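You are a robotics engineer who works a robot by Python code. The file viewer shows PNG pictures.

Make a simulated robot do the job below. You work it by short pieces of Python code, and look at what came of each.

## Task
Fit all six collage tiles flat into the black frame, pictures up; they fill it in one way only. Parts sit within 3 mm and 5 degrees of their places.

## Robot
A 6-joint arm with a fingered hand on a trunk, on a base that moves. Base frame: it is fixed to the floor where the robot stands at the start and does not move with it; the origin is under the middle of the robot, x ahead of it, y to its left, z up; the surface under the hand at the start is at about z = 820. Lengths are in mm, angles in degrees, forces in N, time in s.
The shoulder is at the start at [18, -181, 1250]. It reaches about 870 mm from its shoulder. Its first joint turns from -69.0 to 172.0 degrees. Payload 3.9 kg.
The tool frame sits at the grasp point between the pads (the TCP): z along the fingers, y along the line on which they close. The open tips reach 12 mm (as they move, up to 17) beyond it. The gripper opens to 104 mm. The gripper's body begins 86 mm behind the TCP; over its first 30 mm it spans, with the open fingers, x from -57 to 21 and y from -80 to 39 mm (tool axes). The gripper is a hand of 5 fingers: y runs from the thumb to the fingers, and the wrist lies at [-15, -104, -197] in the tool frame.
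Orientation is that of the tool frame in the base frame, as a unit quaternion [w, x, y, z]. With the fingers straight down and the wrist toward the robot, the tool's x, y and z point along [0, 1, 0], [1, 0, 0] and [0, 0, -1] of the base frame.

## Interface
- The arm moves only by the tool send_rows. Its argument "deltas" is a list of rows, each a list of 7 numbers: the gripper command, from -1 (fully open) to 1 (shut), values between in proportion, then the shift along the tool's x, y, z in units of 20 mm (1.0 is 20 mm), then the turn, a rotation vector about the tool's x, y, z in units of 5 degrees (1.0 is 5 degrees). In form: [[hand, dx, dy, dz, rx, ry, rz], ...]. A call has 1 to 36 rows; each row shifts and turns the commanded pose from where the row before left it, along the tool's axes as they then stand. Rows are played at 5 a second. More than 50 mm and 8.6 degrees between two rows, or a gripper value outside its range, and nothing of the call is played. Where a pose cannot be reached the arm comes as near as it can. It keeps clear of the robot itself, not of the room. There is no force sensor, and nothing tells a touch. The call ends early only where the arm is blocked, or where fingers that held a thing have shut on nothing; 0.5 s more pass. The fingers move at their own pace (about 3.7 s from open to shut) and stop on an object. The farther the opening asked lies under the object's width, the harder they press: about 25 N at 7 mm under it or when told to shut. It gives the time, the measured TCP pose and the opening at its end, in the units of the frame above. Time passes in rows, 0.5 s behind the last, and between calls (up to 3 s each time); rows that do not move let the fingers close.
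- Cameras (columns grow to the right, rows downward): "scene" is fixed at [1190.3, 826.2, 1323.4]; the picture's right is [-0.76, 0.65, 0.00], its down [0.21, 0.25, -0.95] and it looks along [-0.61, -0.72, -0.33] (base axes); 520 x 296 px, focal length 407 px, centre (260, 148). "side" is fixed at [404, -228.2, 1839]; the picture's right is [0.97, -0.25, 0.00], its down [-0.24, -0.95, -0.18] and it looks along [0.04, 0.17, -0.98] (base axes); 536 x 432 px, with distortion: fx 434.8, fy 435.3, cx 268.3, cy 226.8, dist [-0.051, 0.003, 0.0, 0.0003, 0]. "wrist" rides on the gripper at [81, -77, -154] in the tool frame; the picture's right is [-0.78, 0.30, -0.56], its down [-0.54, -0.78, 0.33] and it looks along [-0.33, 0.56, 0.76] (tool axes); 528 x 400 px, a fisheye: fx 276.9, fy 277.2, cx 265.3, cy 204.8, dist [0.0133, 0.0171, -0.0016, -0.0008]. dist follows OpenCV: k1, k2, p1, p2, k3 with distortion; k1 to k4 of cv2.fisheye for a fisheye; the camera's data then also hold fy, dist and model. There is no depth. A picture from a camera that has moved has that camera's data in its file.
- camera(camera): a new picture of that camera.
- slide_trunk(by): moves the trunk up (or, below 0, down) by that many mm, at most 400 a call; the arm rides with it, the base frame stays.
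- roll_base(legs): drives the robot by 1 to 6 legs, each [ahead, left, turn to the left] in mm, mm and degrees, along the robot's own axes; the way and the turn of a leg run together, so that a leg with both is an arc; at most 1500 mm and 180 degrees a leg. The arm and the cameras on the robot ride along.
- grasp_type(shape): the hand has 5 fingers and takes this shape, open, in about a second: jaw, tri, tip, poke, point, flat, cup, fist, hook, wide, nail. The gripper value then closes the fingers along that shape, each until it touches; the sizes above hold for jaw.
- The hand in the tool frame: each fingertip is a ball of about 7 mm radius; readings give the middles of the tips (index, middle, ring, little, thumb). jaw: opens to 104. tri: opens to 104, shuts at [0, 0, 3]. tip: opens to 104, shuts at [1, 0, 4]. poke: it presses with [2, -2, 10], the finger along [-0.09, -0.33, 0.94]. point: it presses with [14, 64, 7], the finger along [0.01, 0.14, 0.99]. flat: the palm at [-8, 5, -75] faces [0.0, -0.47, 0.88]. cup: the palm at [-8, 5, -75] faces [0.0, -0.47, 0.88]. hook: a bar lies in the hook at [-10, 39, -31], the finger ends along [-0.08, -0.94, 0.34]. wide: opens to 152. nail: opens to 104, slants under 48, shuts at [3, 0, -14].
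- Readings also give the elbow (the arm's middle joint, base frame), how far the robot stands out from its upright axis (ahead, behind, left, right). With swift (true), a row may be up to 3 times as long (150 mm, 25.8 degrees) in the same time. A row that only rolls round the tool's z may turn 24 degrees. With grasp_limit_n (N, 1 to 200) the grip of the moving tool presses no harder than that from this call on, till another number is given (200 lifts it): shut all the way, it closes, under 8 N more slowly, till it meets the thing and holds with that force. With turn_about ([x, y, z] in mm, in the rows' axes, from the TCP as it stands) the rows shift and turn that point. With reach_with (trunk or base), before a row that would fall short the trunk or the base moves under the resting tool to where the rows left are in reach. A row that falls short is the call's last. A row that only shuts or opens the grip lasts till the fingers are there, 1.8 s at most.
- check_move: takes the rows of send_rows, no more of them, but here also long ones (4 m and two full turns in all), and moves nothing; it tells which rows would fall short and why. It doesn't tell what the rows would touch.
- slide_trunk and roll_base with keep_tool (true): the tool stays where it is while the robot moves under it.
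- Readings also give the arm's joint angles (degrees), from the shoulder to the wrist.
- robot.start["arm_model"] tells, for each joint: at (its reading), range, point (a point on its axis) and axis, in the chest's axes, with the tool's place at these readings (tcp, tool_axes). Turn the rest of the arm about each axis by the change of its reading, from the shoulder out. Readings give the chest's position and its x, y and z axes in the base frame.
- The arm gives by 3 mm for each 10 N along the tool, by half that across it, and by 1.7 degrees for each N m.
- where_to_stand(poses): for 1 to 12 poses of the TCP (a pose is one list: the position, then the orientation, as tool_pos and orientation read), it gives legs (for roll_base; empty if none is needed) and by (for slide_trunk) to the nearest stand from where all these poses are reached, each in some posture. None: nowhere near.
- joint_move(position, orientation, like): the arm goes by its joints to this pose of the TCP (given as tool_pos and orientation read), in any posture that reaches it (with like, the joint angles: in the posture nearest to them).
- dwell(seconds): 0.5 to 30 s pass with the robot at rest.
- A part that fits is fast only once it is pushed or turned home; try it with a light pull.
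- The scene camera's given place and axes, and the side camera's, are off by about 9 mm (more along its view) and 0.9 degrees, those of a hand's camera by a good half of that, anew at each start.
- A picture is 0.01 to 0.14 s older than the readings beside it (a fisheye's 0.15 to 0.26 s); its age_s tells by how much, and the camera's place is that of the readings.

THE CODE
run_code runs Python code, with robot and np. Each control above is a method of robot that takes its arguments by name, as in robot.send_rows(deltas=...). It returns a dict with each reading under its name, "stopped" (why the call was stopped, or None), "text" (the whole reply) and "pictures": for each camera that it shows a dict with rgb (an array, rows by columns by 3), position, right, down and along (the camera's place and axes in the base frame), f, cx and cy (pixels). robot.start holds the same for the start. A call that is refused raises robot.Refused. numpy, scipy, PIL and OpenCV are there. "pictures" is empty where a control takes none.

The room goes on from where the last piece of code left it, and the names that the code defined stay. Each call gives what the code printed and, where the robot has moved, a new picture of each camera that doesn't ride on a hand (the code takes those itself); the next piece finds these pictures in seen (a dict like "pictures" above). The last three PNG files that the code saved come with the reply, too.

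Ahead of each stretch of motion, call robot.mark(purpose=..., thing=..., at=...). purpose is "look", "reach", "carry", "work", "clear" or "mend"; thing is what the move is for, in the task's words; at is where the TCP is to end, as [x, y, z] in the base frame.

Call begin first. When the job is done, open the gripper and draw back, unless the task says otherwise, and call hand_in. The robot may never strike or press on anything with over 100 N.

Request:
begin()

```text
The code runs in /workdir/runs/start0.
clock: 0.0
tool_pos: [383.8, -237.2, 1065.7]
orientation: [0.0, 0.707, 0.707, 0.0]
gripper_width: 104.2
shape: jaw
fingertips: [[6.4, 57.9, 3.6], [-10.9, 58.7, 4.5], [-28.0, 59.2, 0.3], [-43.2, 57.4, -18.6], [0.1, -58.5, 1.8]]
joint angles: [26.9, 52.7, 0.0, 131.9, -126.7, 104.2, -146.9]
elbow: [129.1, -443.9, 1082.0]
trunk travel left (down, up): [-354.0, 103.0]
robot x, y, heading: [2.3, -0.2, 0.1]
stands out: [460.0, 284.0, 284.0, 529.0]
chest position: [-22.1, -4.1, 1251.2]
chest axes: [[0.9996, 0.0001, -0.0298], [0.0, 1.0, 0.0032], [0.0298, -0.0032, 0.9996]]
at 0 s; pictures: scene, side
```

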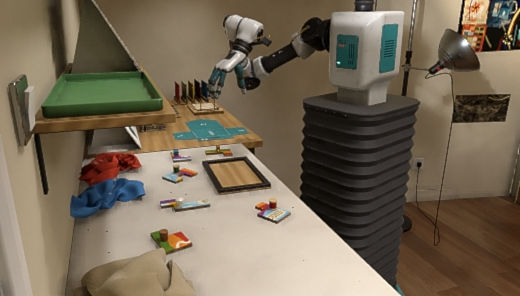

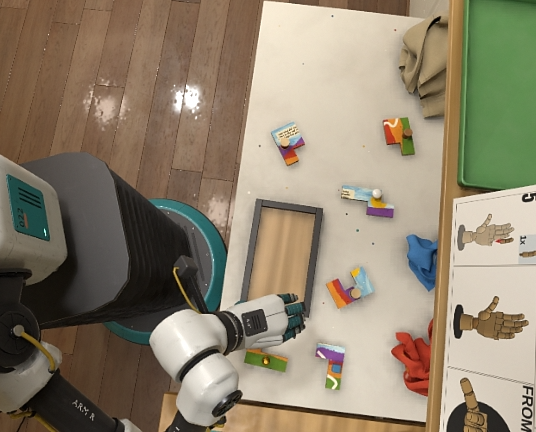

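```python
from PIL import Image
import cv2, json
print({k:v for k,v in robot.start.items() if k not in('pictures','text')})
P={}
for c in ['scene','side','wrist']:
    r=robot.camera(camera=c)
    p=r['pictures'][c]; P[c]=p
    print(c,{k:v for k,v in p.items() if k!='rgb'})
def up(img,box,s,name):
    im=Image.fromarray(img).crop(box); im=im.resize((im.width*s,im.height*s),Image.LANCZOS); im.save(name)
up(P['side']['rgb'],(220,100,440,410),4,'a.png')
up(P['scene']['rgb'],(120,120,320,270),6,'b.png')
up(P['wrist']['rgb'],(0,0,528,400),2,'c.png')
```

```text
{'stopped': None, 'clock': 0.0, 'tool_pos': [383.8, -237.2, 1065.7], 'orientation': [0.0, 0.707, 0.707, 0.0], 'gripper_width': 104.2, 'shape': 'jaw', 'fingertips': [[6.4, 57.9, 3.6], [-10.9, 58.7, 4.5], [-28.0, 59.2, 0.3], [-43.2, 57.4, -18.6], [0.1, -58.5, 1.8]], 'joint angles': [26.9, 52.7, 0.0, 131.9, -126.7, 104.2, -146.9], 'elbow': [129.1, -443.9, 1082.0], 'trunk travel left (down, up)': [-354.0, 103.0], 'robot x, y, heading': [2.3, -0.2, 0.1], 'stands out': [460.0, 284.0, 284.0, 529.0], 'chest position': [-22.1, -4.1, 1251.2], 'chest axes': [[0.9996, 0.0001, -0.0298], [0.0, 1.0, 0.0032], [0.0298, -0.0032, 0.9996]], 'arm_model': {'at': [26.9, 52.67, 0.0, 131.93, -126.67, 104.21, -146.86], 'range': [[-66.0, 170.0], [-23.0, 147.0], [0.0, 0.0], [2.0, 144.0], [-164.0, 164.0], [-115.0, 115.0], [-172.0, 172.0]], 'point': [[39.3, -107.6, 1.4], [39.3, -177.3, 1.6], [66.5, -256.4, -51.8], [156.8, -441.0, -162.9], [227.2, -406.9, -98.3], [299.8, -245.4, 23.9], [334.2, -245.6, -19.0]], 'axis': [[-0.0001, -1.0, 0.0032], [-0.8915, -0.0014, -0.453], [0.0, 0.0, 0.0], [-0.3603, -0.604, 0.7109], [0.4798, 0.5335, 0.6965], [-0.4266, 0.8356, -0.3462], [0.6254, -0.004, -0.7803]], 'slides': [False, False, False, False, False, False,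 False], 'tcp': [410.0, -231.4, -170.2], 'tool_axes': [[0.0, 1.0, -0.0052], [0.9996, 0.0002, 0.0299], [0.0299, -0.0052, -0.9995]]}}
scene {'position': array([1190.3,  826.2, 1323.4]), 'right': array([-0.7634,  0.646 ,  0.    ]), 'down': array([ 0.2103,  0.2485, -0.9455]), 'along': array([-0.6108, -0.7218, -0.3256]), 'f': 406.6, 'cx': 260.0, 'cy': 148.0, 'age_s': 0.126}
side {'position': array([ 404. , -228.2, 1839. ]), 'right': array([ 0.9694, -0.2454,  0.    ]), 'down': array([-0.2415, -0.9542, -0.1767]), 'along': array([ 0.0434,  0.1713, -0.9843]), 'f': 434.8, 'cx': 268.3, 'cy': 226.8, 'fy': 435.3, 'dist': array([-0.051 ,  0.003 ,  0.    ,  0.0003,  0.    ]), 'model': 'radial', 'age_s': 0.121}
wrist {'position': array([ 308.2, -157. , 1219.1]), 'right': array([ 0.2974, -0.7765,  0.5555]), 'down': array([-0.7767, -0.5352, -0.3322]), 'along': array([ 0.5552, -0.3326, -0.7623]), 'f': 276.9, 'cx': 265.3, 'cy': 204.8, 'fy': 277.2, 'dist': array([ 0.0133,  0.0171, -0.0016, -0.0008]), 'model': 'fisheye', 'age_s': 0.214}
at 0 s; pictures: a.png, b.png, c.png
```

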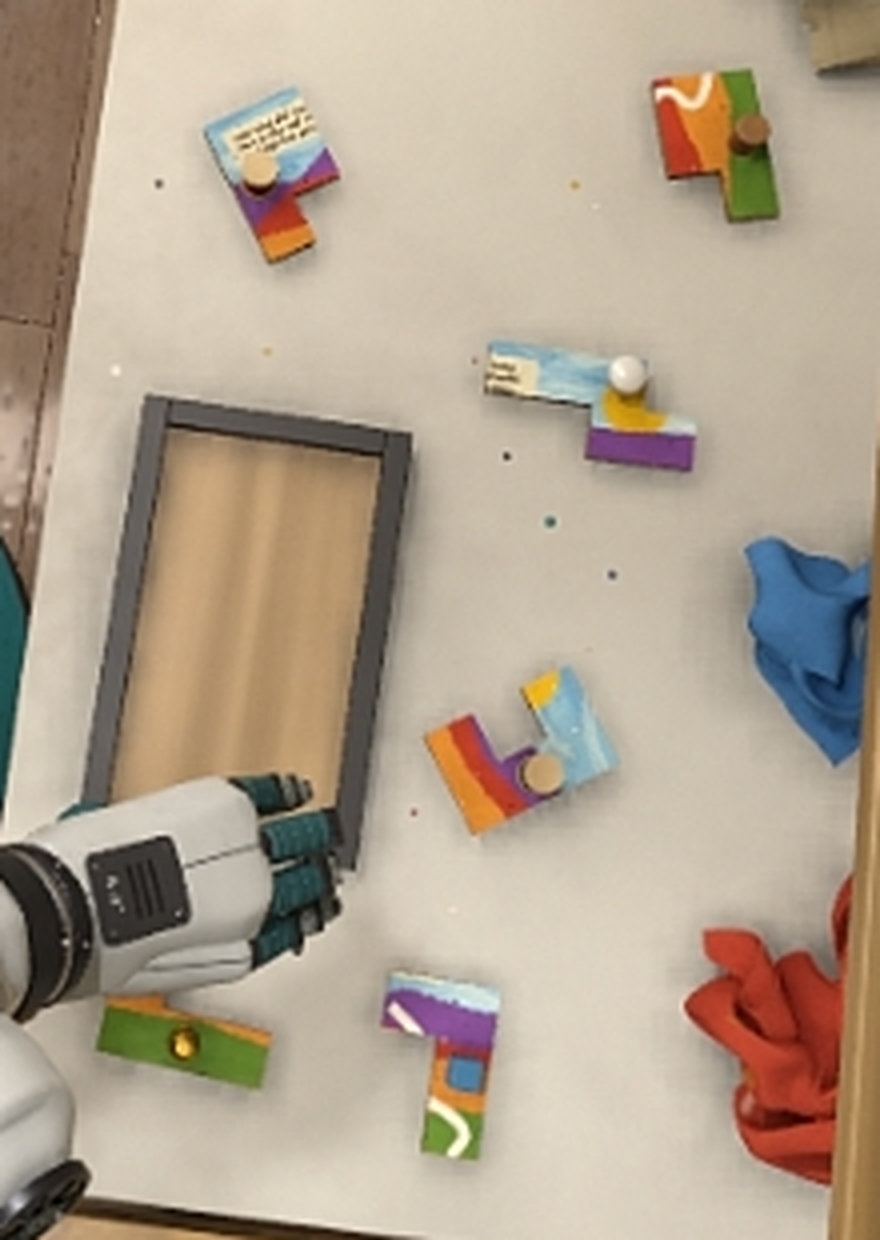

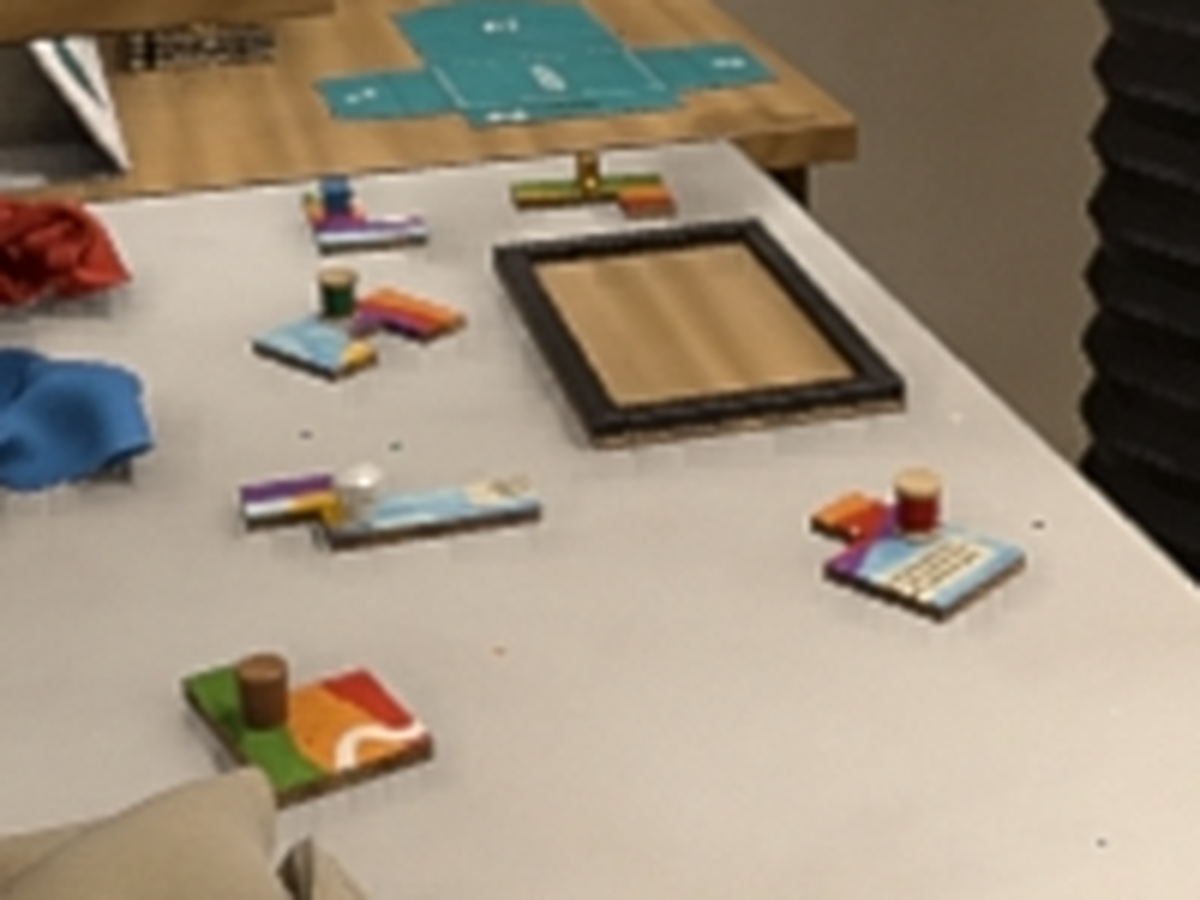

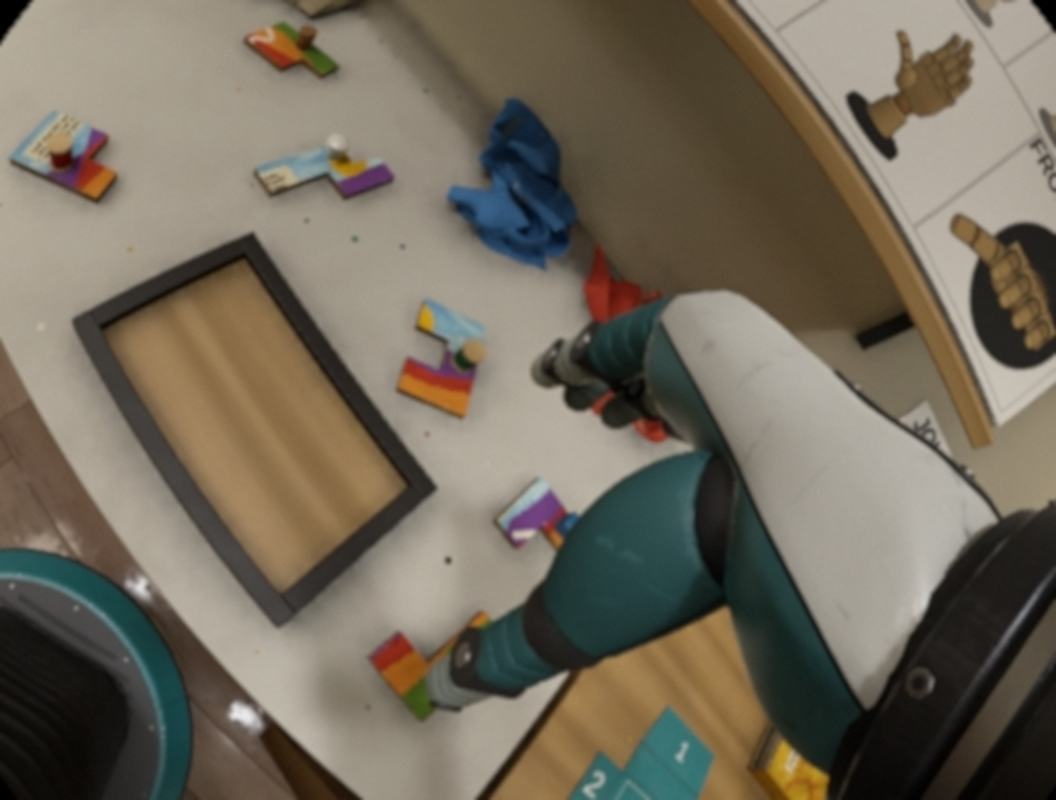

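```python
from scipy.spatial.transform import Rotation as Rot
from PIL import ImageDraw
def camR(p):
    R=np.array([p['right'],p['down'],p['along']],float)
    u,s,vt=np.linalg.svd(R); return u@vt
def proj(p,X):
    X=np.asarray(X,float); sh=X.shape[:-1]
    c=(X.reshape(-1,3)-p['position'])@camR(p).T
    m=p.get('model'); fx=p['f']; fy=p.get('fy',fx)
    if m=='fisheye':
        r=np.hypot(c[:,0],c[:,1]); th=np.arctan2(r,c[:,2]); k=p['dist']
        td=th*(1+k[0]*th**2+k[1]*th**4+k[2]*th**6+k[3]*th**8)
        x=c[:,0]/np.maximum(r,1e-9)*td; y=c[:,1]/np.maximum(r,1e-9)*td
    else:
        x=c[:,0]/c[:,2]; y=c[:,1]/c[:,2]
        if m=='radial':
            k1,k2,p1,p2,k3=p['dist']; r2=x*x+y*y; f=1+k1*r2+k2*r2**2+k3*r2**3
            x,y=x*f+2*p1*x*y+p2*(r2+2*x*x), y*f+p1*(r2+2*y*y)+2*p2*x*y
    return np.stack([fx*x+p['cx'],fy*y+p['cy']],-1).reshape(sh+(2,))
def ray(p,uv):
    uv=np.asarray(uv,float).reshape(-1,2); fx=p['f']; fy=p.get('fy',fx)
    x=(uv[:,0]-p['cx'])/fx; y=(uv[:,1]-p['cy'])/fy; m=p.get('model')
    if m=='fisheye':
        td=np.hypot(x,y); th=td.copy(); k=p['dist']
        for i in range(20): th=td/(1+k[0]*th**2+k[1]*th**4+k[2]*th**6+k[3]*th**8)
        d=np.stack([x/td*np.sin(th),y/td*np.sin(th),np.cos(th)],-1)
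    else:
        if m=='radial':
            k1,k2,p1,p2,k3=p['dist']; x0,y0=x.copy(),y.copy()
            for i in range(20):
                r2=x*x+y*y; f=1+k1*r2+k2*r2**2+k3*r2**3
                x,y=(x0-2*p1*x*y-p2*(r2+2*x*x))/f,(y0-p1*(r2+2*y*y)-2*p2*x*y)/f
        d=np.stack([x,y,np.ones_like(x)],-1)
    d=d@camR(p); return d/np.linalg.norm(d,axis=1,keepdims=True)
def hit(p,uv,z):
    d=ray(p,uv); t=(z-p['position'][2])/d[:,2]; return p['position']+d*t[:,None]
# top view: image right = +x, image up = +y
def rect(p,x0,x1,y0,y1,z,s,name=None,grid=50,off=0.0):
    xs=x0+(np.arange(int((x1-x0)*s))+.5)/s; ys=y1-(np.arange(int((y1-y0)*s))+.5)/s
    X,Y=np.meshgrid(xs,ys); uv=proj(p,np.stack([X,Y,np.full_like(X,z)],-1)).astype(np.float32)+off
    im=cv2.remap(np.asarray(p['rgb']).astype(np.float32),uv[...,0],uv[...,1],cv2.INTER_CUBIC)
    im=Image.fromarray(np.clip(im,0,255).astype(np.uint8))
    if grid:
        d=ImageDraw.Draw(im)
        for x in np.arange(np.ceil(x0/grid)*grid,x1,grid):
            d.text(((x-x0)*s+2,0),str(int(x)),fill=(0,0,255))
            for y in np.arange(np.ceil(y0/grid)*grid,y1,grid):
                a,b=(x-x0)*s,(y1-y)*s; d.line([a-3,b,a+3,b],fill=(0,0,255)); d.line([a,b-3,a,b+3],fill=(0,0,255))
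        for y in np.arange(np.ceil(y0/grid)*grid,y1,grid): d.text((0,(y1-y)*s+2),str(int(y)),fill=(0,0,255))
    if name: im.save(name)
    return im
def shot(c,n=6):
    ps=[robot.camera(camera=c)['pictures'][c] for i in range(n)]
    p=dict(ps[-1]); p['rgb']=np.mean([q['rgb'].astype(np.float32) for q in ps],0); return p
S0=shot('side',10); C0=shot('scene',10); W0=shot('wrist',10)
print(np.std(S0['rgb']-P['side']['rgb']), robot.camera(camera='side')['text'])
rect(S0,280,860,-440,180,830,2,'a.png')
rect(W0,280,860,-440,180,830,2,'b.png')
rect(C0,280,860,-440,180,830,2,'c.png')
```

```text
0.8631351 taken
at 0 s; pictures: a.png, b.png, c.png
```

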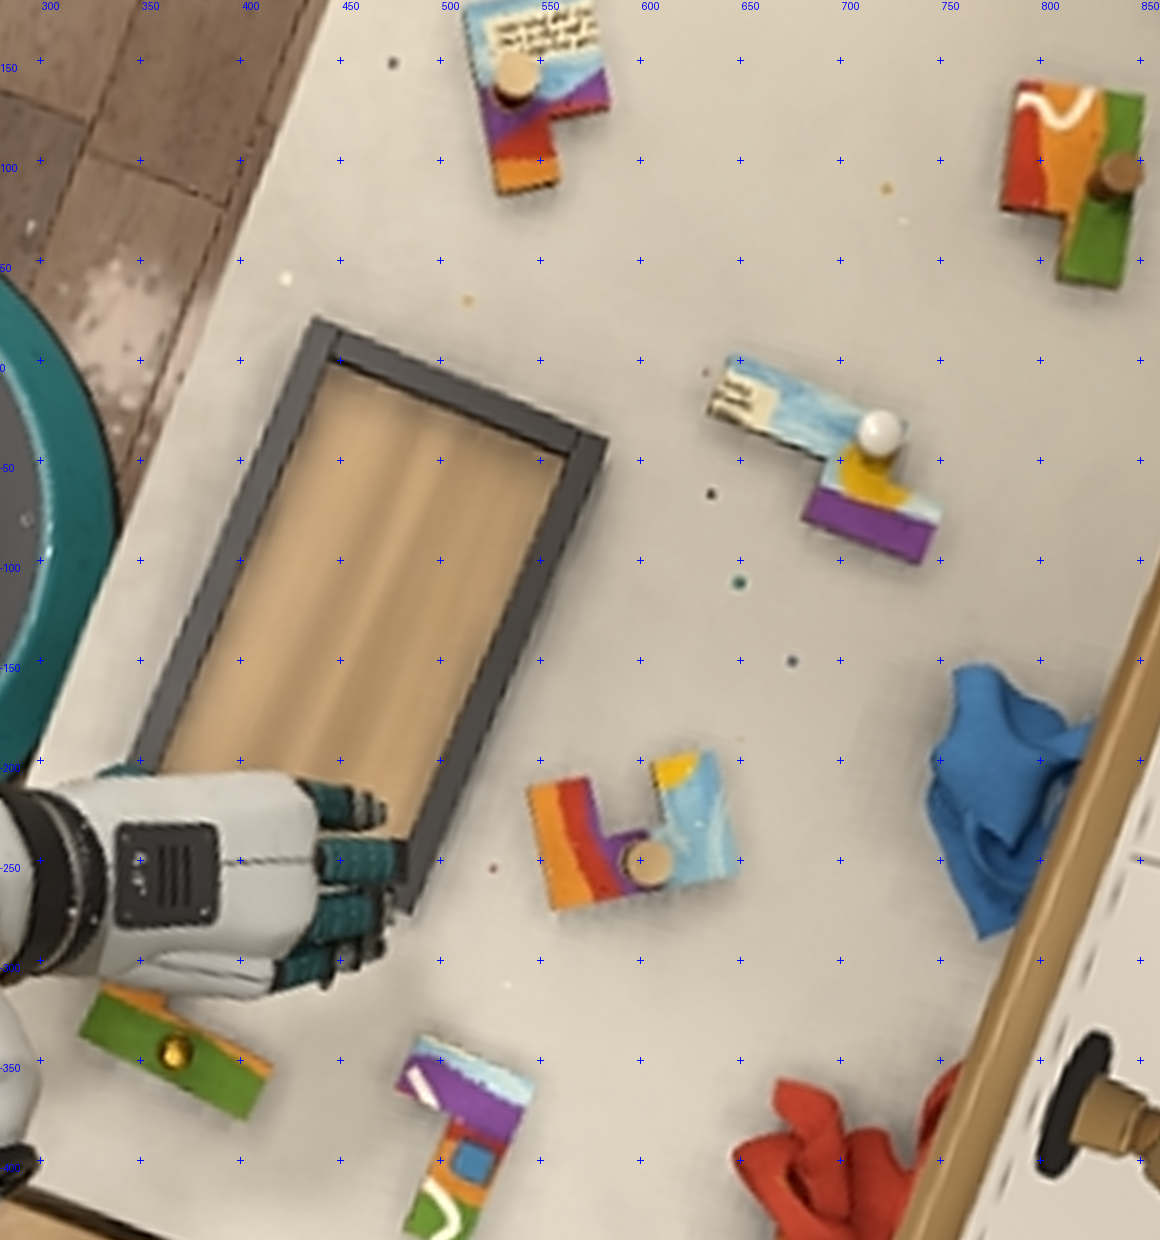

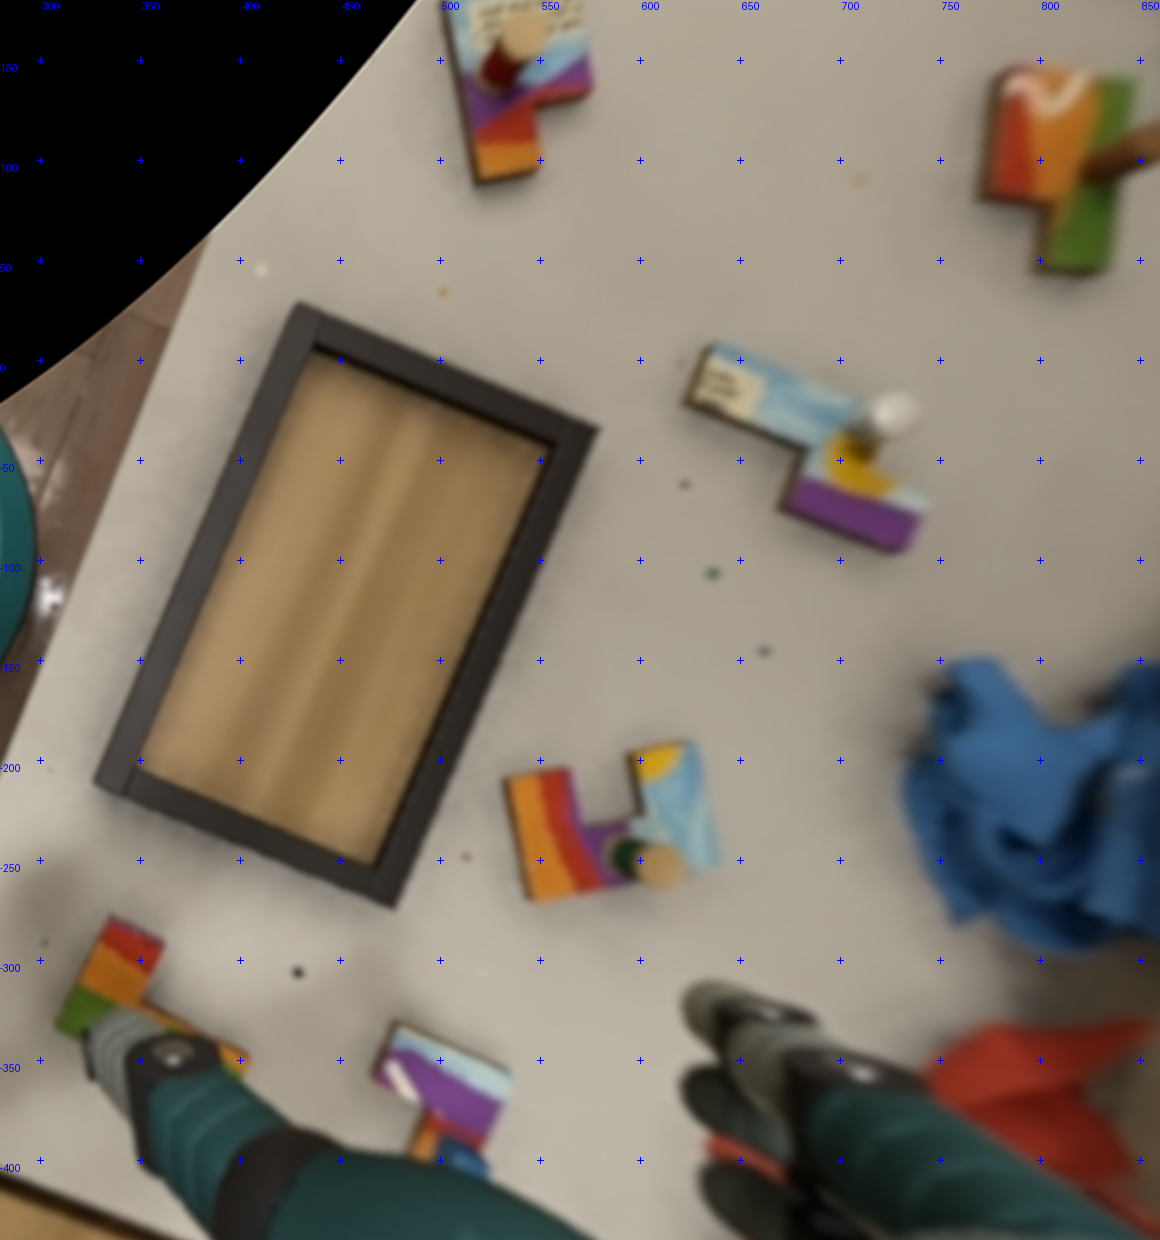

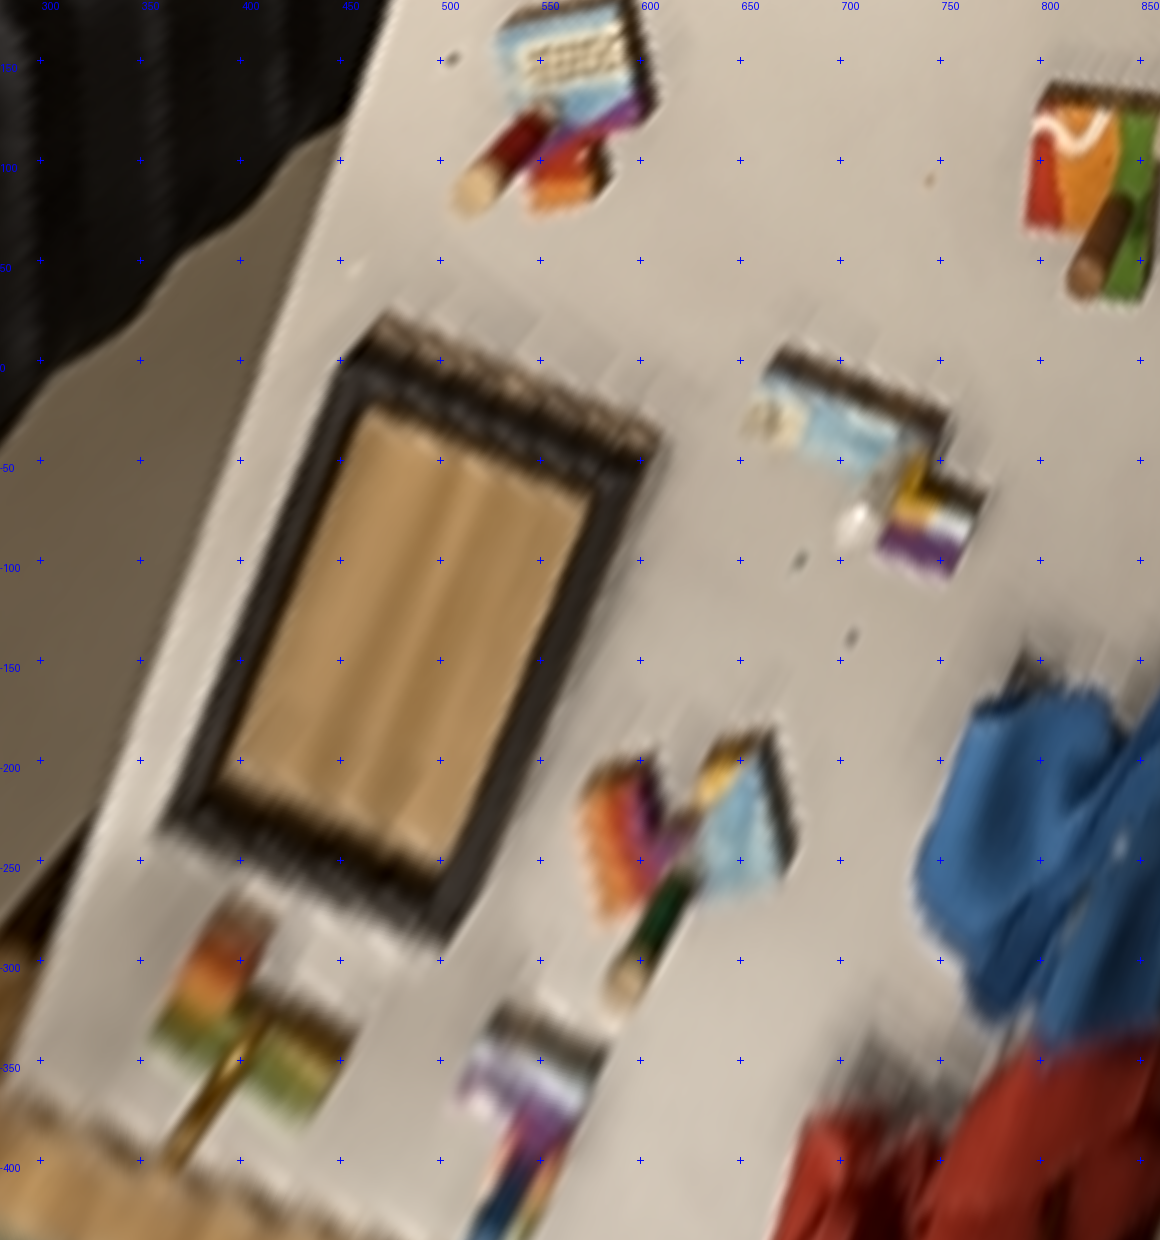

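```python
def up(img,box,s,name=None,grid=0):
    im=Image.fromarray(np.clip(img,0,255).astype(np.uint8)).crop(box); im=im.resize((int(im.width*s),int(im.height*s)),Image.BICUBIC)
    if grid:
        d=ImageDraw.Draw(im)
        for x in range(int(np.ceil(box[0]/grid)*grid),box[2],grid):
            d.text(((x-box[0]+.5)*s,0),str(x),fill=(0,0,255))
            for y in range(int(np.ceil(box[1]/grid)*grid),box[3],grid):
                a,b=(x-box[0]+.5)*s,(y-box[1]+.5)*s; d.line([a-3,b,a+3,b],fill=(0,0,255)); d.line([a,b-3,a,b+3],fill=(0,0,255))
        for y in range(int(np.ceil(box[1]/grid)*grid),box[3],grid): d.text((0,(y-box[1]+.5)*s),str(y),fill=(0,0,255))
    if name: im.save(name)
    return im
up(C0['rgb'],(0,0,520,296),3,'a.png',20)
up(S0['rgb'],(0,0,536,432),3,'b.png',20)
up(W0['rgb'],(0,0,528,400),3,'c.png',20)
```

```text
at 0 s; pictures: a.png, b.png, c.png
```

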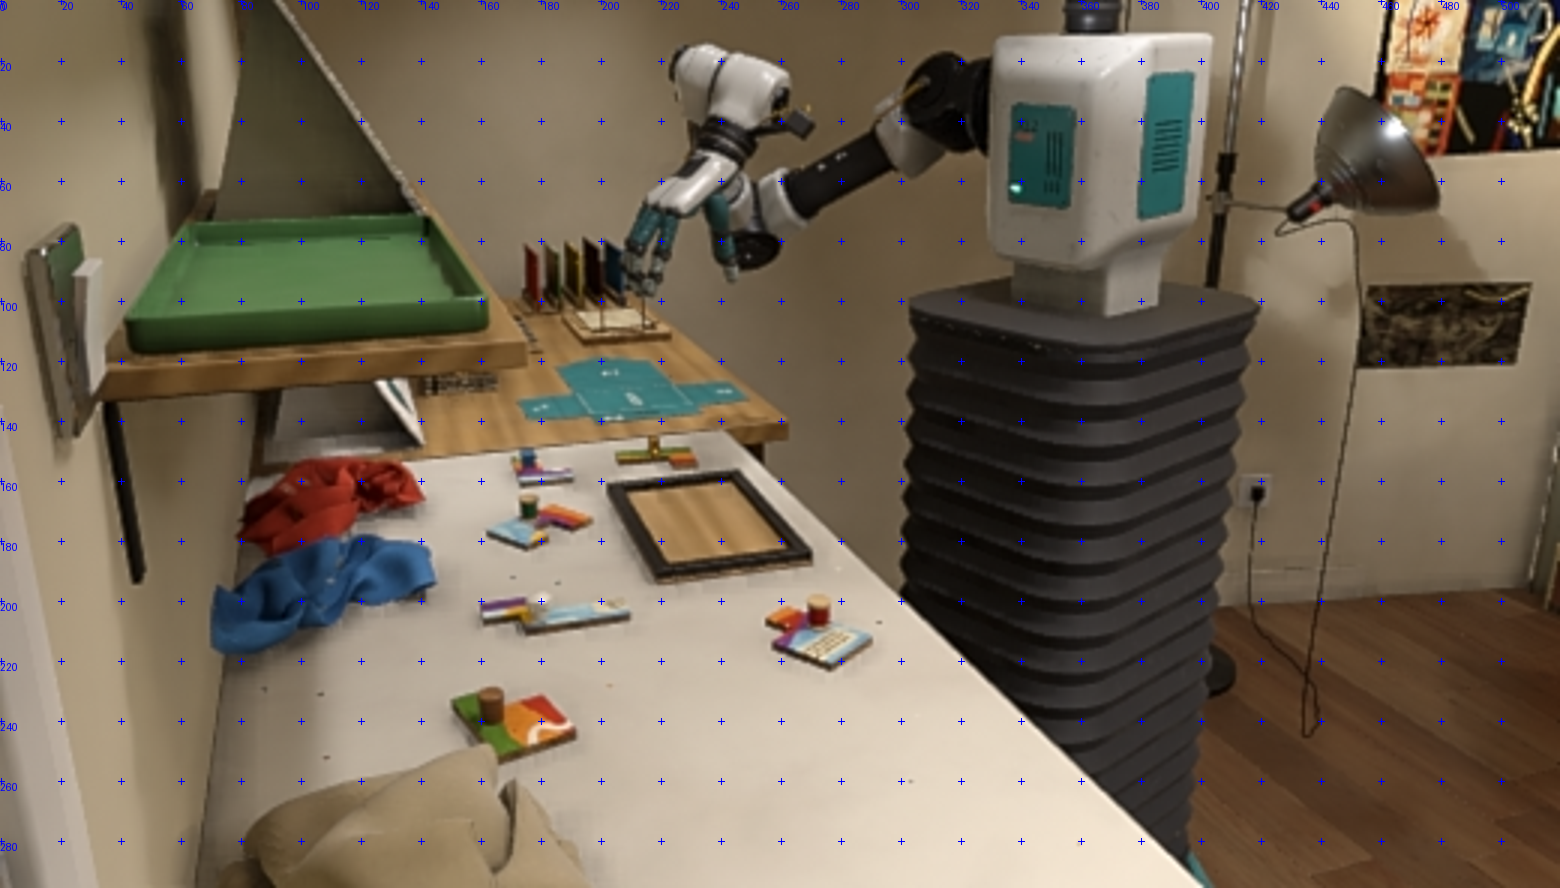

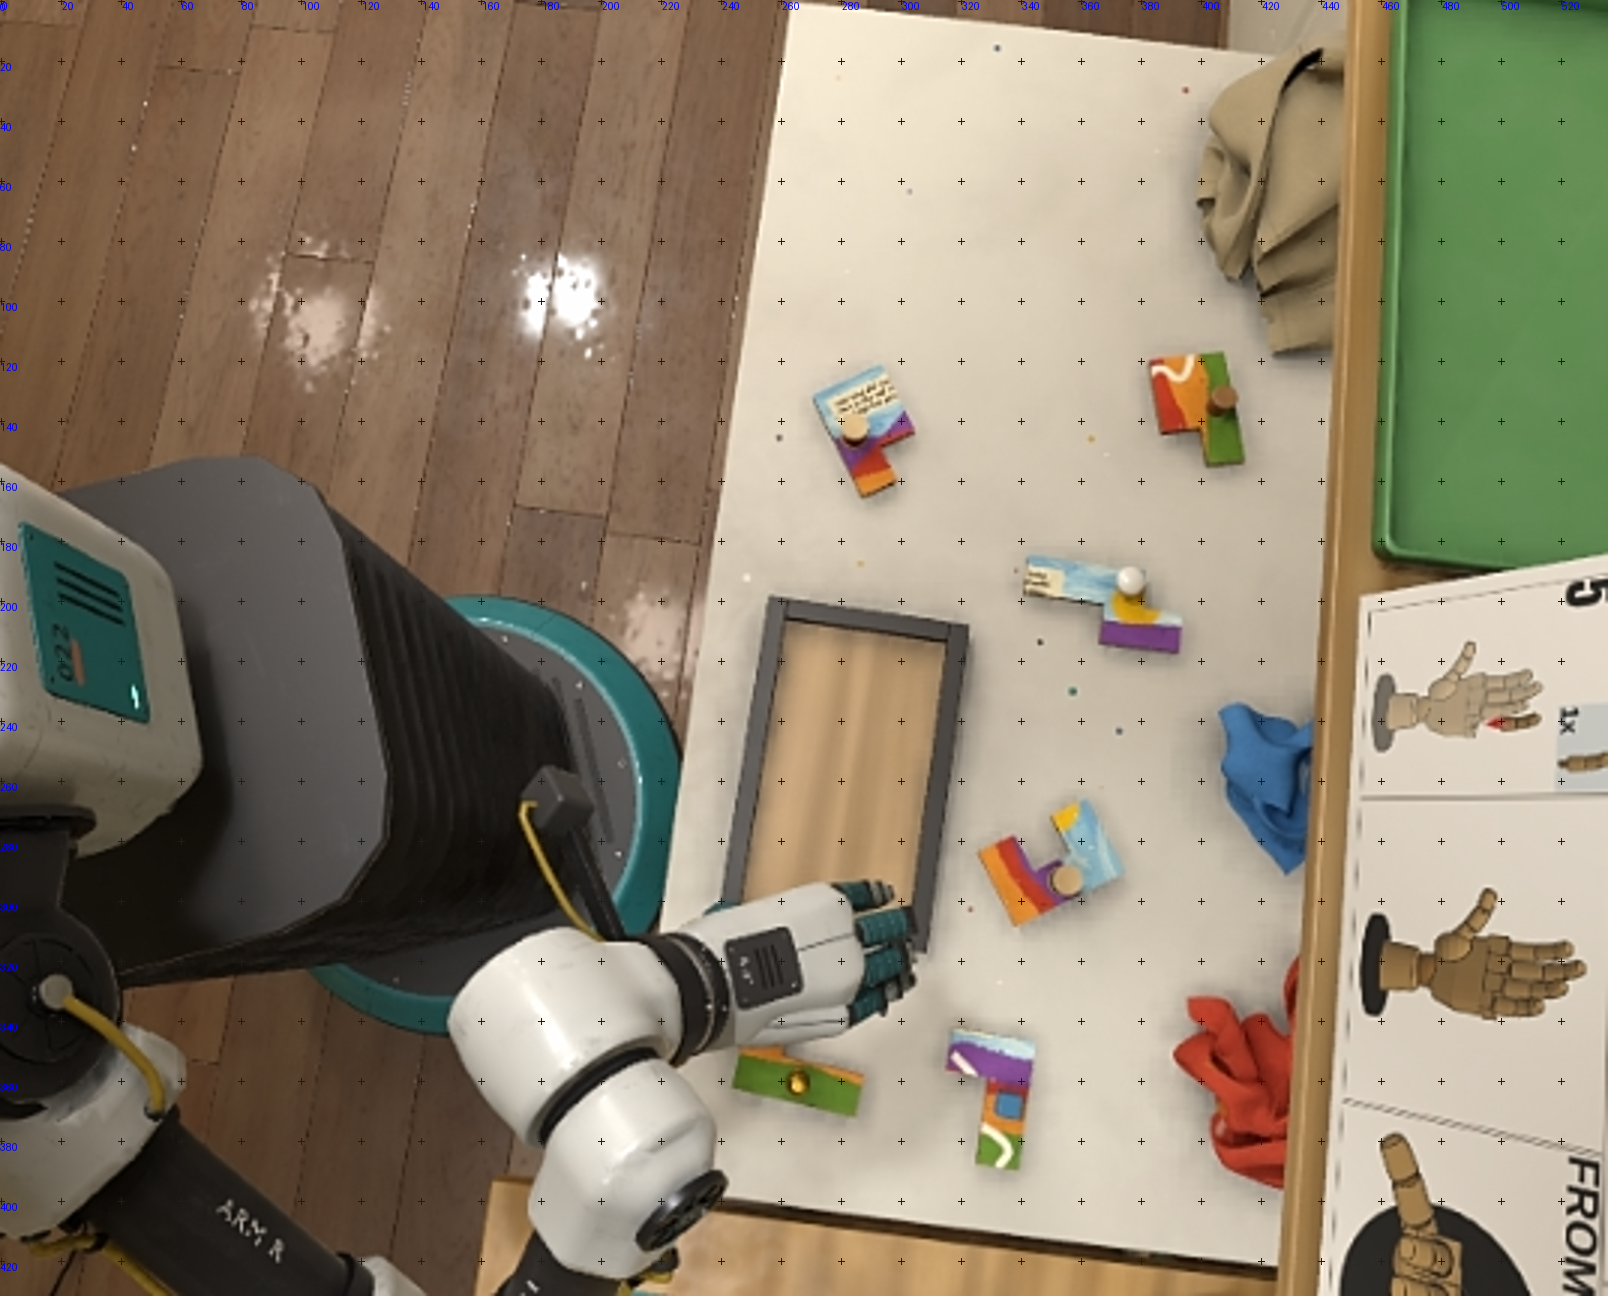

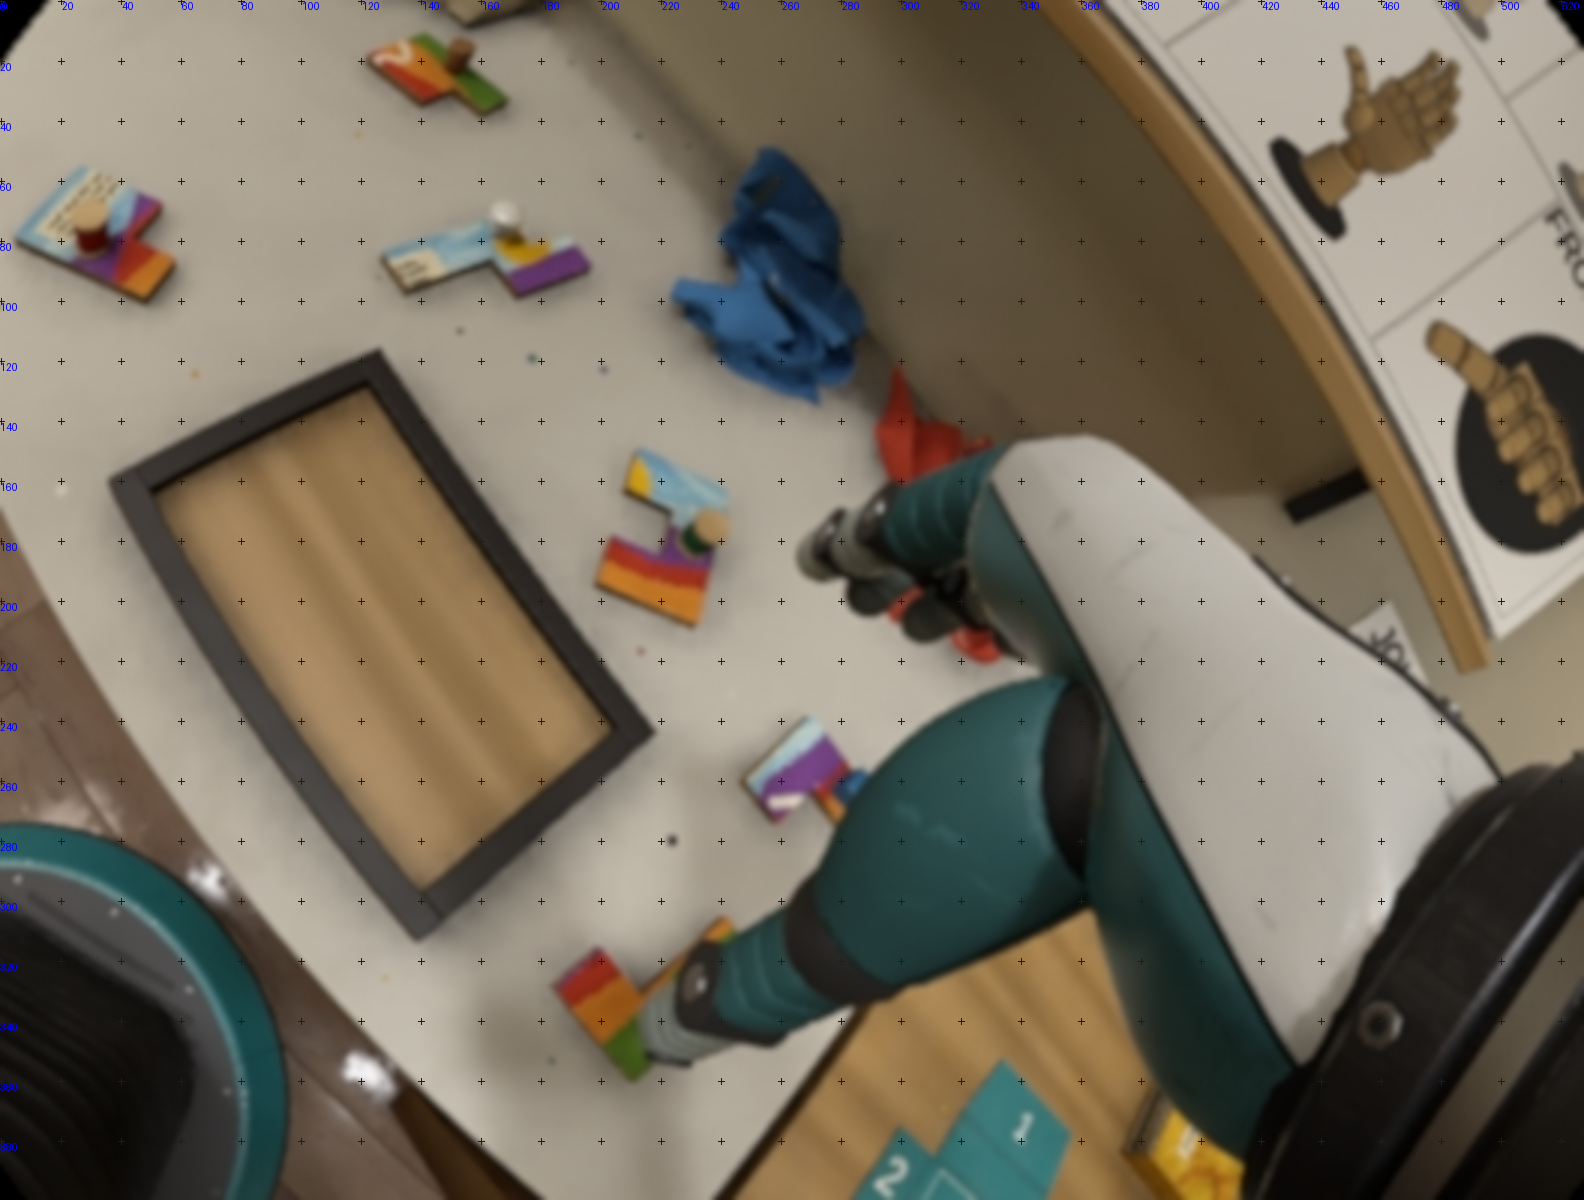

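```python
from scipy.optimize import least_squares
def blob(p,uv,r=4):
    img=np.asarray(p['rgb'],float); u,v=uv
    for it in range(3):
        x0,y0=int(round(u)),int(round(v))
        if x0-r<0 or y0-r<0 or x0+r>=img.shape[1] or y0+r>=img.shape[0]: return None,0
        w=img[y0-r:y0+r+1,x0-r:x0+r+1]; yy,xx=np.mgrid[-r:r+1,-r:r+1]
        ring=np.maximum(abs(xx),abs(yy))==r
        A=np.stack([np.ones_like(xx),xx,yy],-1).astype(float)
        co=np.linalg.lstsq(A[ring],w[ring],rcond=None)[0]; d=np.linalg.norm(w-A@co,axis=-1)
        m=d.max(); d=np.clip(d-0.25*m,0,None)
        u=x0+(d*xx).sum()/d.sum(); v=y0+(d*yy).sum()/d.sum()
    return np.array([u,v]),m
sp={'dk':dict(S=(345.9,213.6),W=(152.8,109.6)),'gr':dict(S=(357.3,230),W=(176.7,119),C=(185.5,193.9)),'bg':dict(S=(372.6,243.3),W=(200.7,122.7),C=(170.5,192)),
'ye':dict(S=(363.4,145.8),W=(118.6,44.4),C=(202.8,228)),'or':dict(S=(286.4,187.4),W=(64.5,124.2)),'wh':dict(S=(248.4,192),W=(20,163),C=(278.7,188.9)),
'rd':dict(S=(323,302.6),W=(213.2,216.7)),'d2':dict(S=(259.3,145.5),C=(292.5,207))}
IM={'S':S0,'W':W0,'C':C0}
for k in sp:
    for c in sp[k]:
        b,m=blob(IM[c],sp[k][c],3); sp[k][c]=b
free={'kA':dict(S=(284.6,142.6),W=(29.3,71.2),C=(272.5,200)),'kB':dict(S=(407.6,132.4),W=(153.6,15.5),C=(163.2,231)),'kC':dict(S=(376.6,192.9),W=(167.8,71),C=(179.9,200.3)),
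'kD':dict(S=(355.5,293),W=(236.4,174.7),C=(175.7,165.6)),'kE':dict(S=(336,368.2),C=(175.5,150)),'kF':dict(S=(265.6,360.5),C=(217.5,145.7)),
'f1':dict(S=(256.2,198.2),W=(35.6,159.8),C=(269.9,183.3)),'f2':dict(S=(322.7,208.3),W=(126.4,115.6),C=(218.3,188.7)),'f3':dict(S=(308.5,317.3),W=(218.3,243.5),C=(201.7,160.8))}
def adj(p,d):
    q=dict(p); R=camR(p)@Rot.from_rotvec(np.radians(d[3:6])).as_matrix().T
    q['position']=np.array(p['position'])+d[:3]; q['right'],q['down'],q['along']=R; return q
ks=list(sp); kf=list(free)
x0=np.concatenate([np.zeros(18),[820]]+[hit(S0,sp[k]['S'],820)[0,:2] for k in ks]+[hit(S0,free[k]['S'],845)[0] for k in kf])
def res(x):
    cs={c:adj(IM[c],x[6*i:6*i+6]) for i,c in enumerate('SWC')}; r=[x[0:3]/7,x[3:6]/.6,x[6:9]/3.5,x[9:12]/.35,x[12:15]/7,x[15:18]/.6,[(x[18]-820)/4]]
    for i,k in enumerate(ks):
        for c,uv in sp[k].items(): r.append((proj(cs[c],[*x[19+2*i:21+2*i],x[18]])-uv)/.25)
    o=19+2*len(ks)
    for i,k in enumerate(kf):
        for c,uv in free[k].items(): r.append((proj(cs[c],x[o+3*i:o+3*i+3])-uv)/.5)
    return np.concatenate(r)
s=least_squares(res,x0); x=s.x; np.set_printoptions(precision=2,suppress=True,linewidth=160)
print(s.cost,len(s.fun),x[:18].reshape(3,6),x[18])
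print(dict(zip(ks,x[19:19+2*len(ks)].reshape(-1,2)))); print(dict(zip(kf,x[19+2*len(ks):].reshape(-1,3))))
S0a,W0a,C0a=[adj(IM[c],x[6*i:6*i+6]) for i,c in enumerate('SWC')]
xBA=x.copy()
# shelf
for z in range(1080,1200,10):
    print(z,hit(C0a,[(174.5,122),(174.5,114.5)],z)[:,:2]@[.921,-.39],hit(S0a,[(447,40),(427,400)],z)[:,:2]@[.921,-.39],hit(W0a,[(486,224),(349,2)],z)[:,:2]@[.921,-.39])
```

```text
10.439861139073836 109 [[-3.93  1.45 -2.15 -0.1   0.42  0.12]
 [ 1.31 -2.15 -2.17 -0.44  0.16  0.03]
 [-1.32  7.16  0.21 -0.15  0.56 -1.16]] 823.4730796788663
{'dk': array([624.65, -66.75]), 'gr': array([ 639.21, -111.33]), 'bg': array([ 665.42, -150.75]), 'ye': array([711.93,  85.94]), 'or': array([502.72,  30.  ]), 'wh': array([411.5 ,  41.16]), 'rd': array([ 515.75, -254.67]), 'd2': array([464.76, 149.33])}
{'kA': array([522.83, 130.76, 856.41]), 'kB': array([815.52,  83.72, 853.91]), 'kC': array([700.76, -39.71, 848.9 ]), 'kD': array([ 587.95, -250.43,  857.01]), 'kE': array([ 503.05, -397.4 ,  853.  ]), 'kF': array([ 357.73, -344.02,  851.6 ]), 'f1': array([425.14,  17.94, 838.29]), 'f2': array([570.11, -44.19, 841.76]), 'f3': array([ 473.47, -277.13,  838.33])}
1080 [667.7  658.49] [717.97 738.77] [1054.69 1069.05]
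1090 [671.9  663.07] [714.52 735.04] [1003.02 1016.32]
1100 [676.1  667.65] [711.07 731.32] [951.34 963.6 ]
1110 [680.3  672.22] [707.62 727.59] [899.67 910.88]
1120 [684.51 676.8 ] [704.17 723.87] [848.   858.15]
1130 [688.71 681.38] [700.72 720.14] [796.32 805.43]
1140 [692.91 685.96] [697.27 716.42] [744.65 752.71]
1150 [697.11 690.54] [693.83 712.7 ] [692.97 699.98]
1160 [701.31 695.12] [690.38 708.97] [641.3  647.26]
1170 [705.51 699.7 ] [686.93 705.25] [589.62 594.54]
1180 [709.71 704.28] [683.48 701.52] [537.95 541.82]
1190 [713.91 708.86] [680.03 697.8 ] [486.27 489.09]
at 0 s; pictures: none, as the robot has not moved
```

```python
AM=robot.start['arm_model']
at=np.array(AM['at']); rng=np.array(AM['range']); pts=np.array(AM['point']); axs=np.array(AM['axis'])
J=[0,1,3,4,5,6]
def orth(R):
    u,s,vt=np.linalg.svd(np.array(R,float)); return u@vt
TA=orth(np.array(AM['tool_axes']).T)
def rodr(a,t):
    K=np.array([[0,-a[2],a[1]],[a[2],0,-a[0]],[-a[1],a[0],0]]); return np.eye(3)+np.sin(t)*K+(1-np.cos(t))*K@K
def fk(q,chest,full=False):
    R=chest[1].copy(); t=chest[0].copy(); Ps=[];As=[]
    for j in J:
        a=axs[j]/np.linalg.norm(axs[j]); Ps.append(R@pts[j]+t); As.append(R@a)
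        Rj=rodr(a,np.radians(q[j]-at[j])); t=t+R@(pts[j]-Rj@pts[j]); R=R@Rj
    p=R@np.array(AM['tcp'])+t; Rt=R@TA
    return (p,Rt,np.array(Ps),np.array(As)) if full else (p,Rt)
def chest_of(r): return (np.array(r['chest position'],float),orth(np.array(r['chest axes']).T))
CH0=chest_of(robot.start)
print(fk(at,CH0))
def Rd(psi):
    c,s=np.cos(np.radians(psi)),np.sin(np.radians(psi)); return np.array([[-s,c,0],[c,s,0],[0,0,-1.]]).T
def ik(p,R,q0,chest,it=60):
    q=np.array(q0,float)
    for i in range(it):
        pp,RR,Ps,As=fk(q,chest,True)
        e=np.concatenate([p-pp,200*Rot.from_matrix(R@RR.T).as_rotvec()])
        if np.linalg.norm(e)<.05: break
        Jm=np.concatenate([np.cross(As,pp-Ps),200*As],1).T
        dq=np.degrees(np.linalg.solve(Jm.T@Jm+25*np.eye(6),Jm.T@e)); dq*=min(1,15/abs(dq).max())
        q[J]+=dq; q=np.clip(q,rng[:,0],rng[:,1])
    return q,np.linalg.norm(e)
def margin(q): return np.minimum(q-rng[:,0],rng[:,1]-q)[J].min()
rs=np.random.RandomState(0)
def allik(p,R,chest,n=14):
    out=[]
    for i in range(n):
        q0=at if i==0 else rs.uniform(rng[:,0],rng[:,1]); q,e=ik(np.array(p,float),R,q0,chest,50)
        if e<.5 and not any(abs(q-o).max()<3 for o in out): out.append(q)
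    return out
for nm,p in [('frame',(450,-130,850)),('D',(588,-250,845)),('F',(358,-344,845)),('A',(523,131,845))]:
    print(nm)
    for psi in range(-120,181,30):
        print(psi,[np.round(q[J]).astype(int).tolist() for q in allik(p,Rd(psi),CH0)])
```

```text
(array([ 382.65, -234.91, 1068.12]), array([[-0.,  1.,  0.],
       [ 1.,  0., -0.],
       [-0.,  0., -1.]]))
frame
-120 []
-90 [[18, -22, 103, 117, 109, -111]]
-60 [[9, -21, 114, 129, 93, -138]]
-30 [[5, -9, 119, 155, 88, -159]]
0 []
30 [[9, -11, 115, 7, -90, -30], [9, 15, 106, -148, 79, 156]]
60 [[15, -1, 109, 31, -101, -48], [16, 17, 94, -132, 87, 125]]
90 [[23, 1, 99, 42, -114, -70], [25, 14, 80, -129, 102, 96]]
120 []
150 []
180 []
D
-120 []
-90 [[46, -9, 45, -43, -93, 95], [44, 1, 63, 143, 102, -100]]
-60 [[35, -8, 65, -40, -82, 63], [34, 5, 80, 154, 90, -127]]
-30 [[29, -4, 78, -22, -73, 31]]
0 [[28, 3, 84, 3, -73, 0]]
30 [[32, 10, 80, 29, -78, -30], [33, 23, 65, -136, 69, 137]]
60 [[42, 14, 64, 44, -88, -62], [44, 22, 44, -128, 80, 100]]
90 [[67, 11, 19, 41, -92, -102]]
120 []
150 []
180 []
F
-120 []
-90 [[5, 2, 109, -37, -108, 77]]
-60 [[-5, 7, 119, -25, -94, 56]]
-30 [[-14, 60, 122, -156, 72, -118], [-14, 23, 126, -2, -81, 42]]
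0 [[-23, 75, 114, -135, 41, -144], [-24, 47, 128, 23, -59, 31]]
30 [[-53, 97, 114, 1, -6, 71], [-51, 122, 119, 154, 13, -57], [-53, 98, 110, -16, -3, 89]]
60 [[-58, 109, 103, 5, 20, 52], [-8, 59, 89, -86, 64, 108]]
90 [[-65, 122, 92, 5, 41, 36], [4, 49, 104, 87, -93, -75], [7, 49, 78, -95, 94, 82], [-65, 142, 86, -158, -46, -142]]
120 []
150 []
180 []
A
-120 []
-90 []
-60 []
-30 []
0 []
30 []
60 []
90 [[44, -17, 47, -156, 83, 99]]
120 []
150 []
180 []
at 0 s; pictures: none, as the robot has not moved
```

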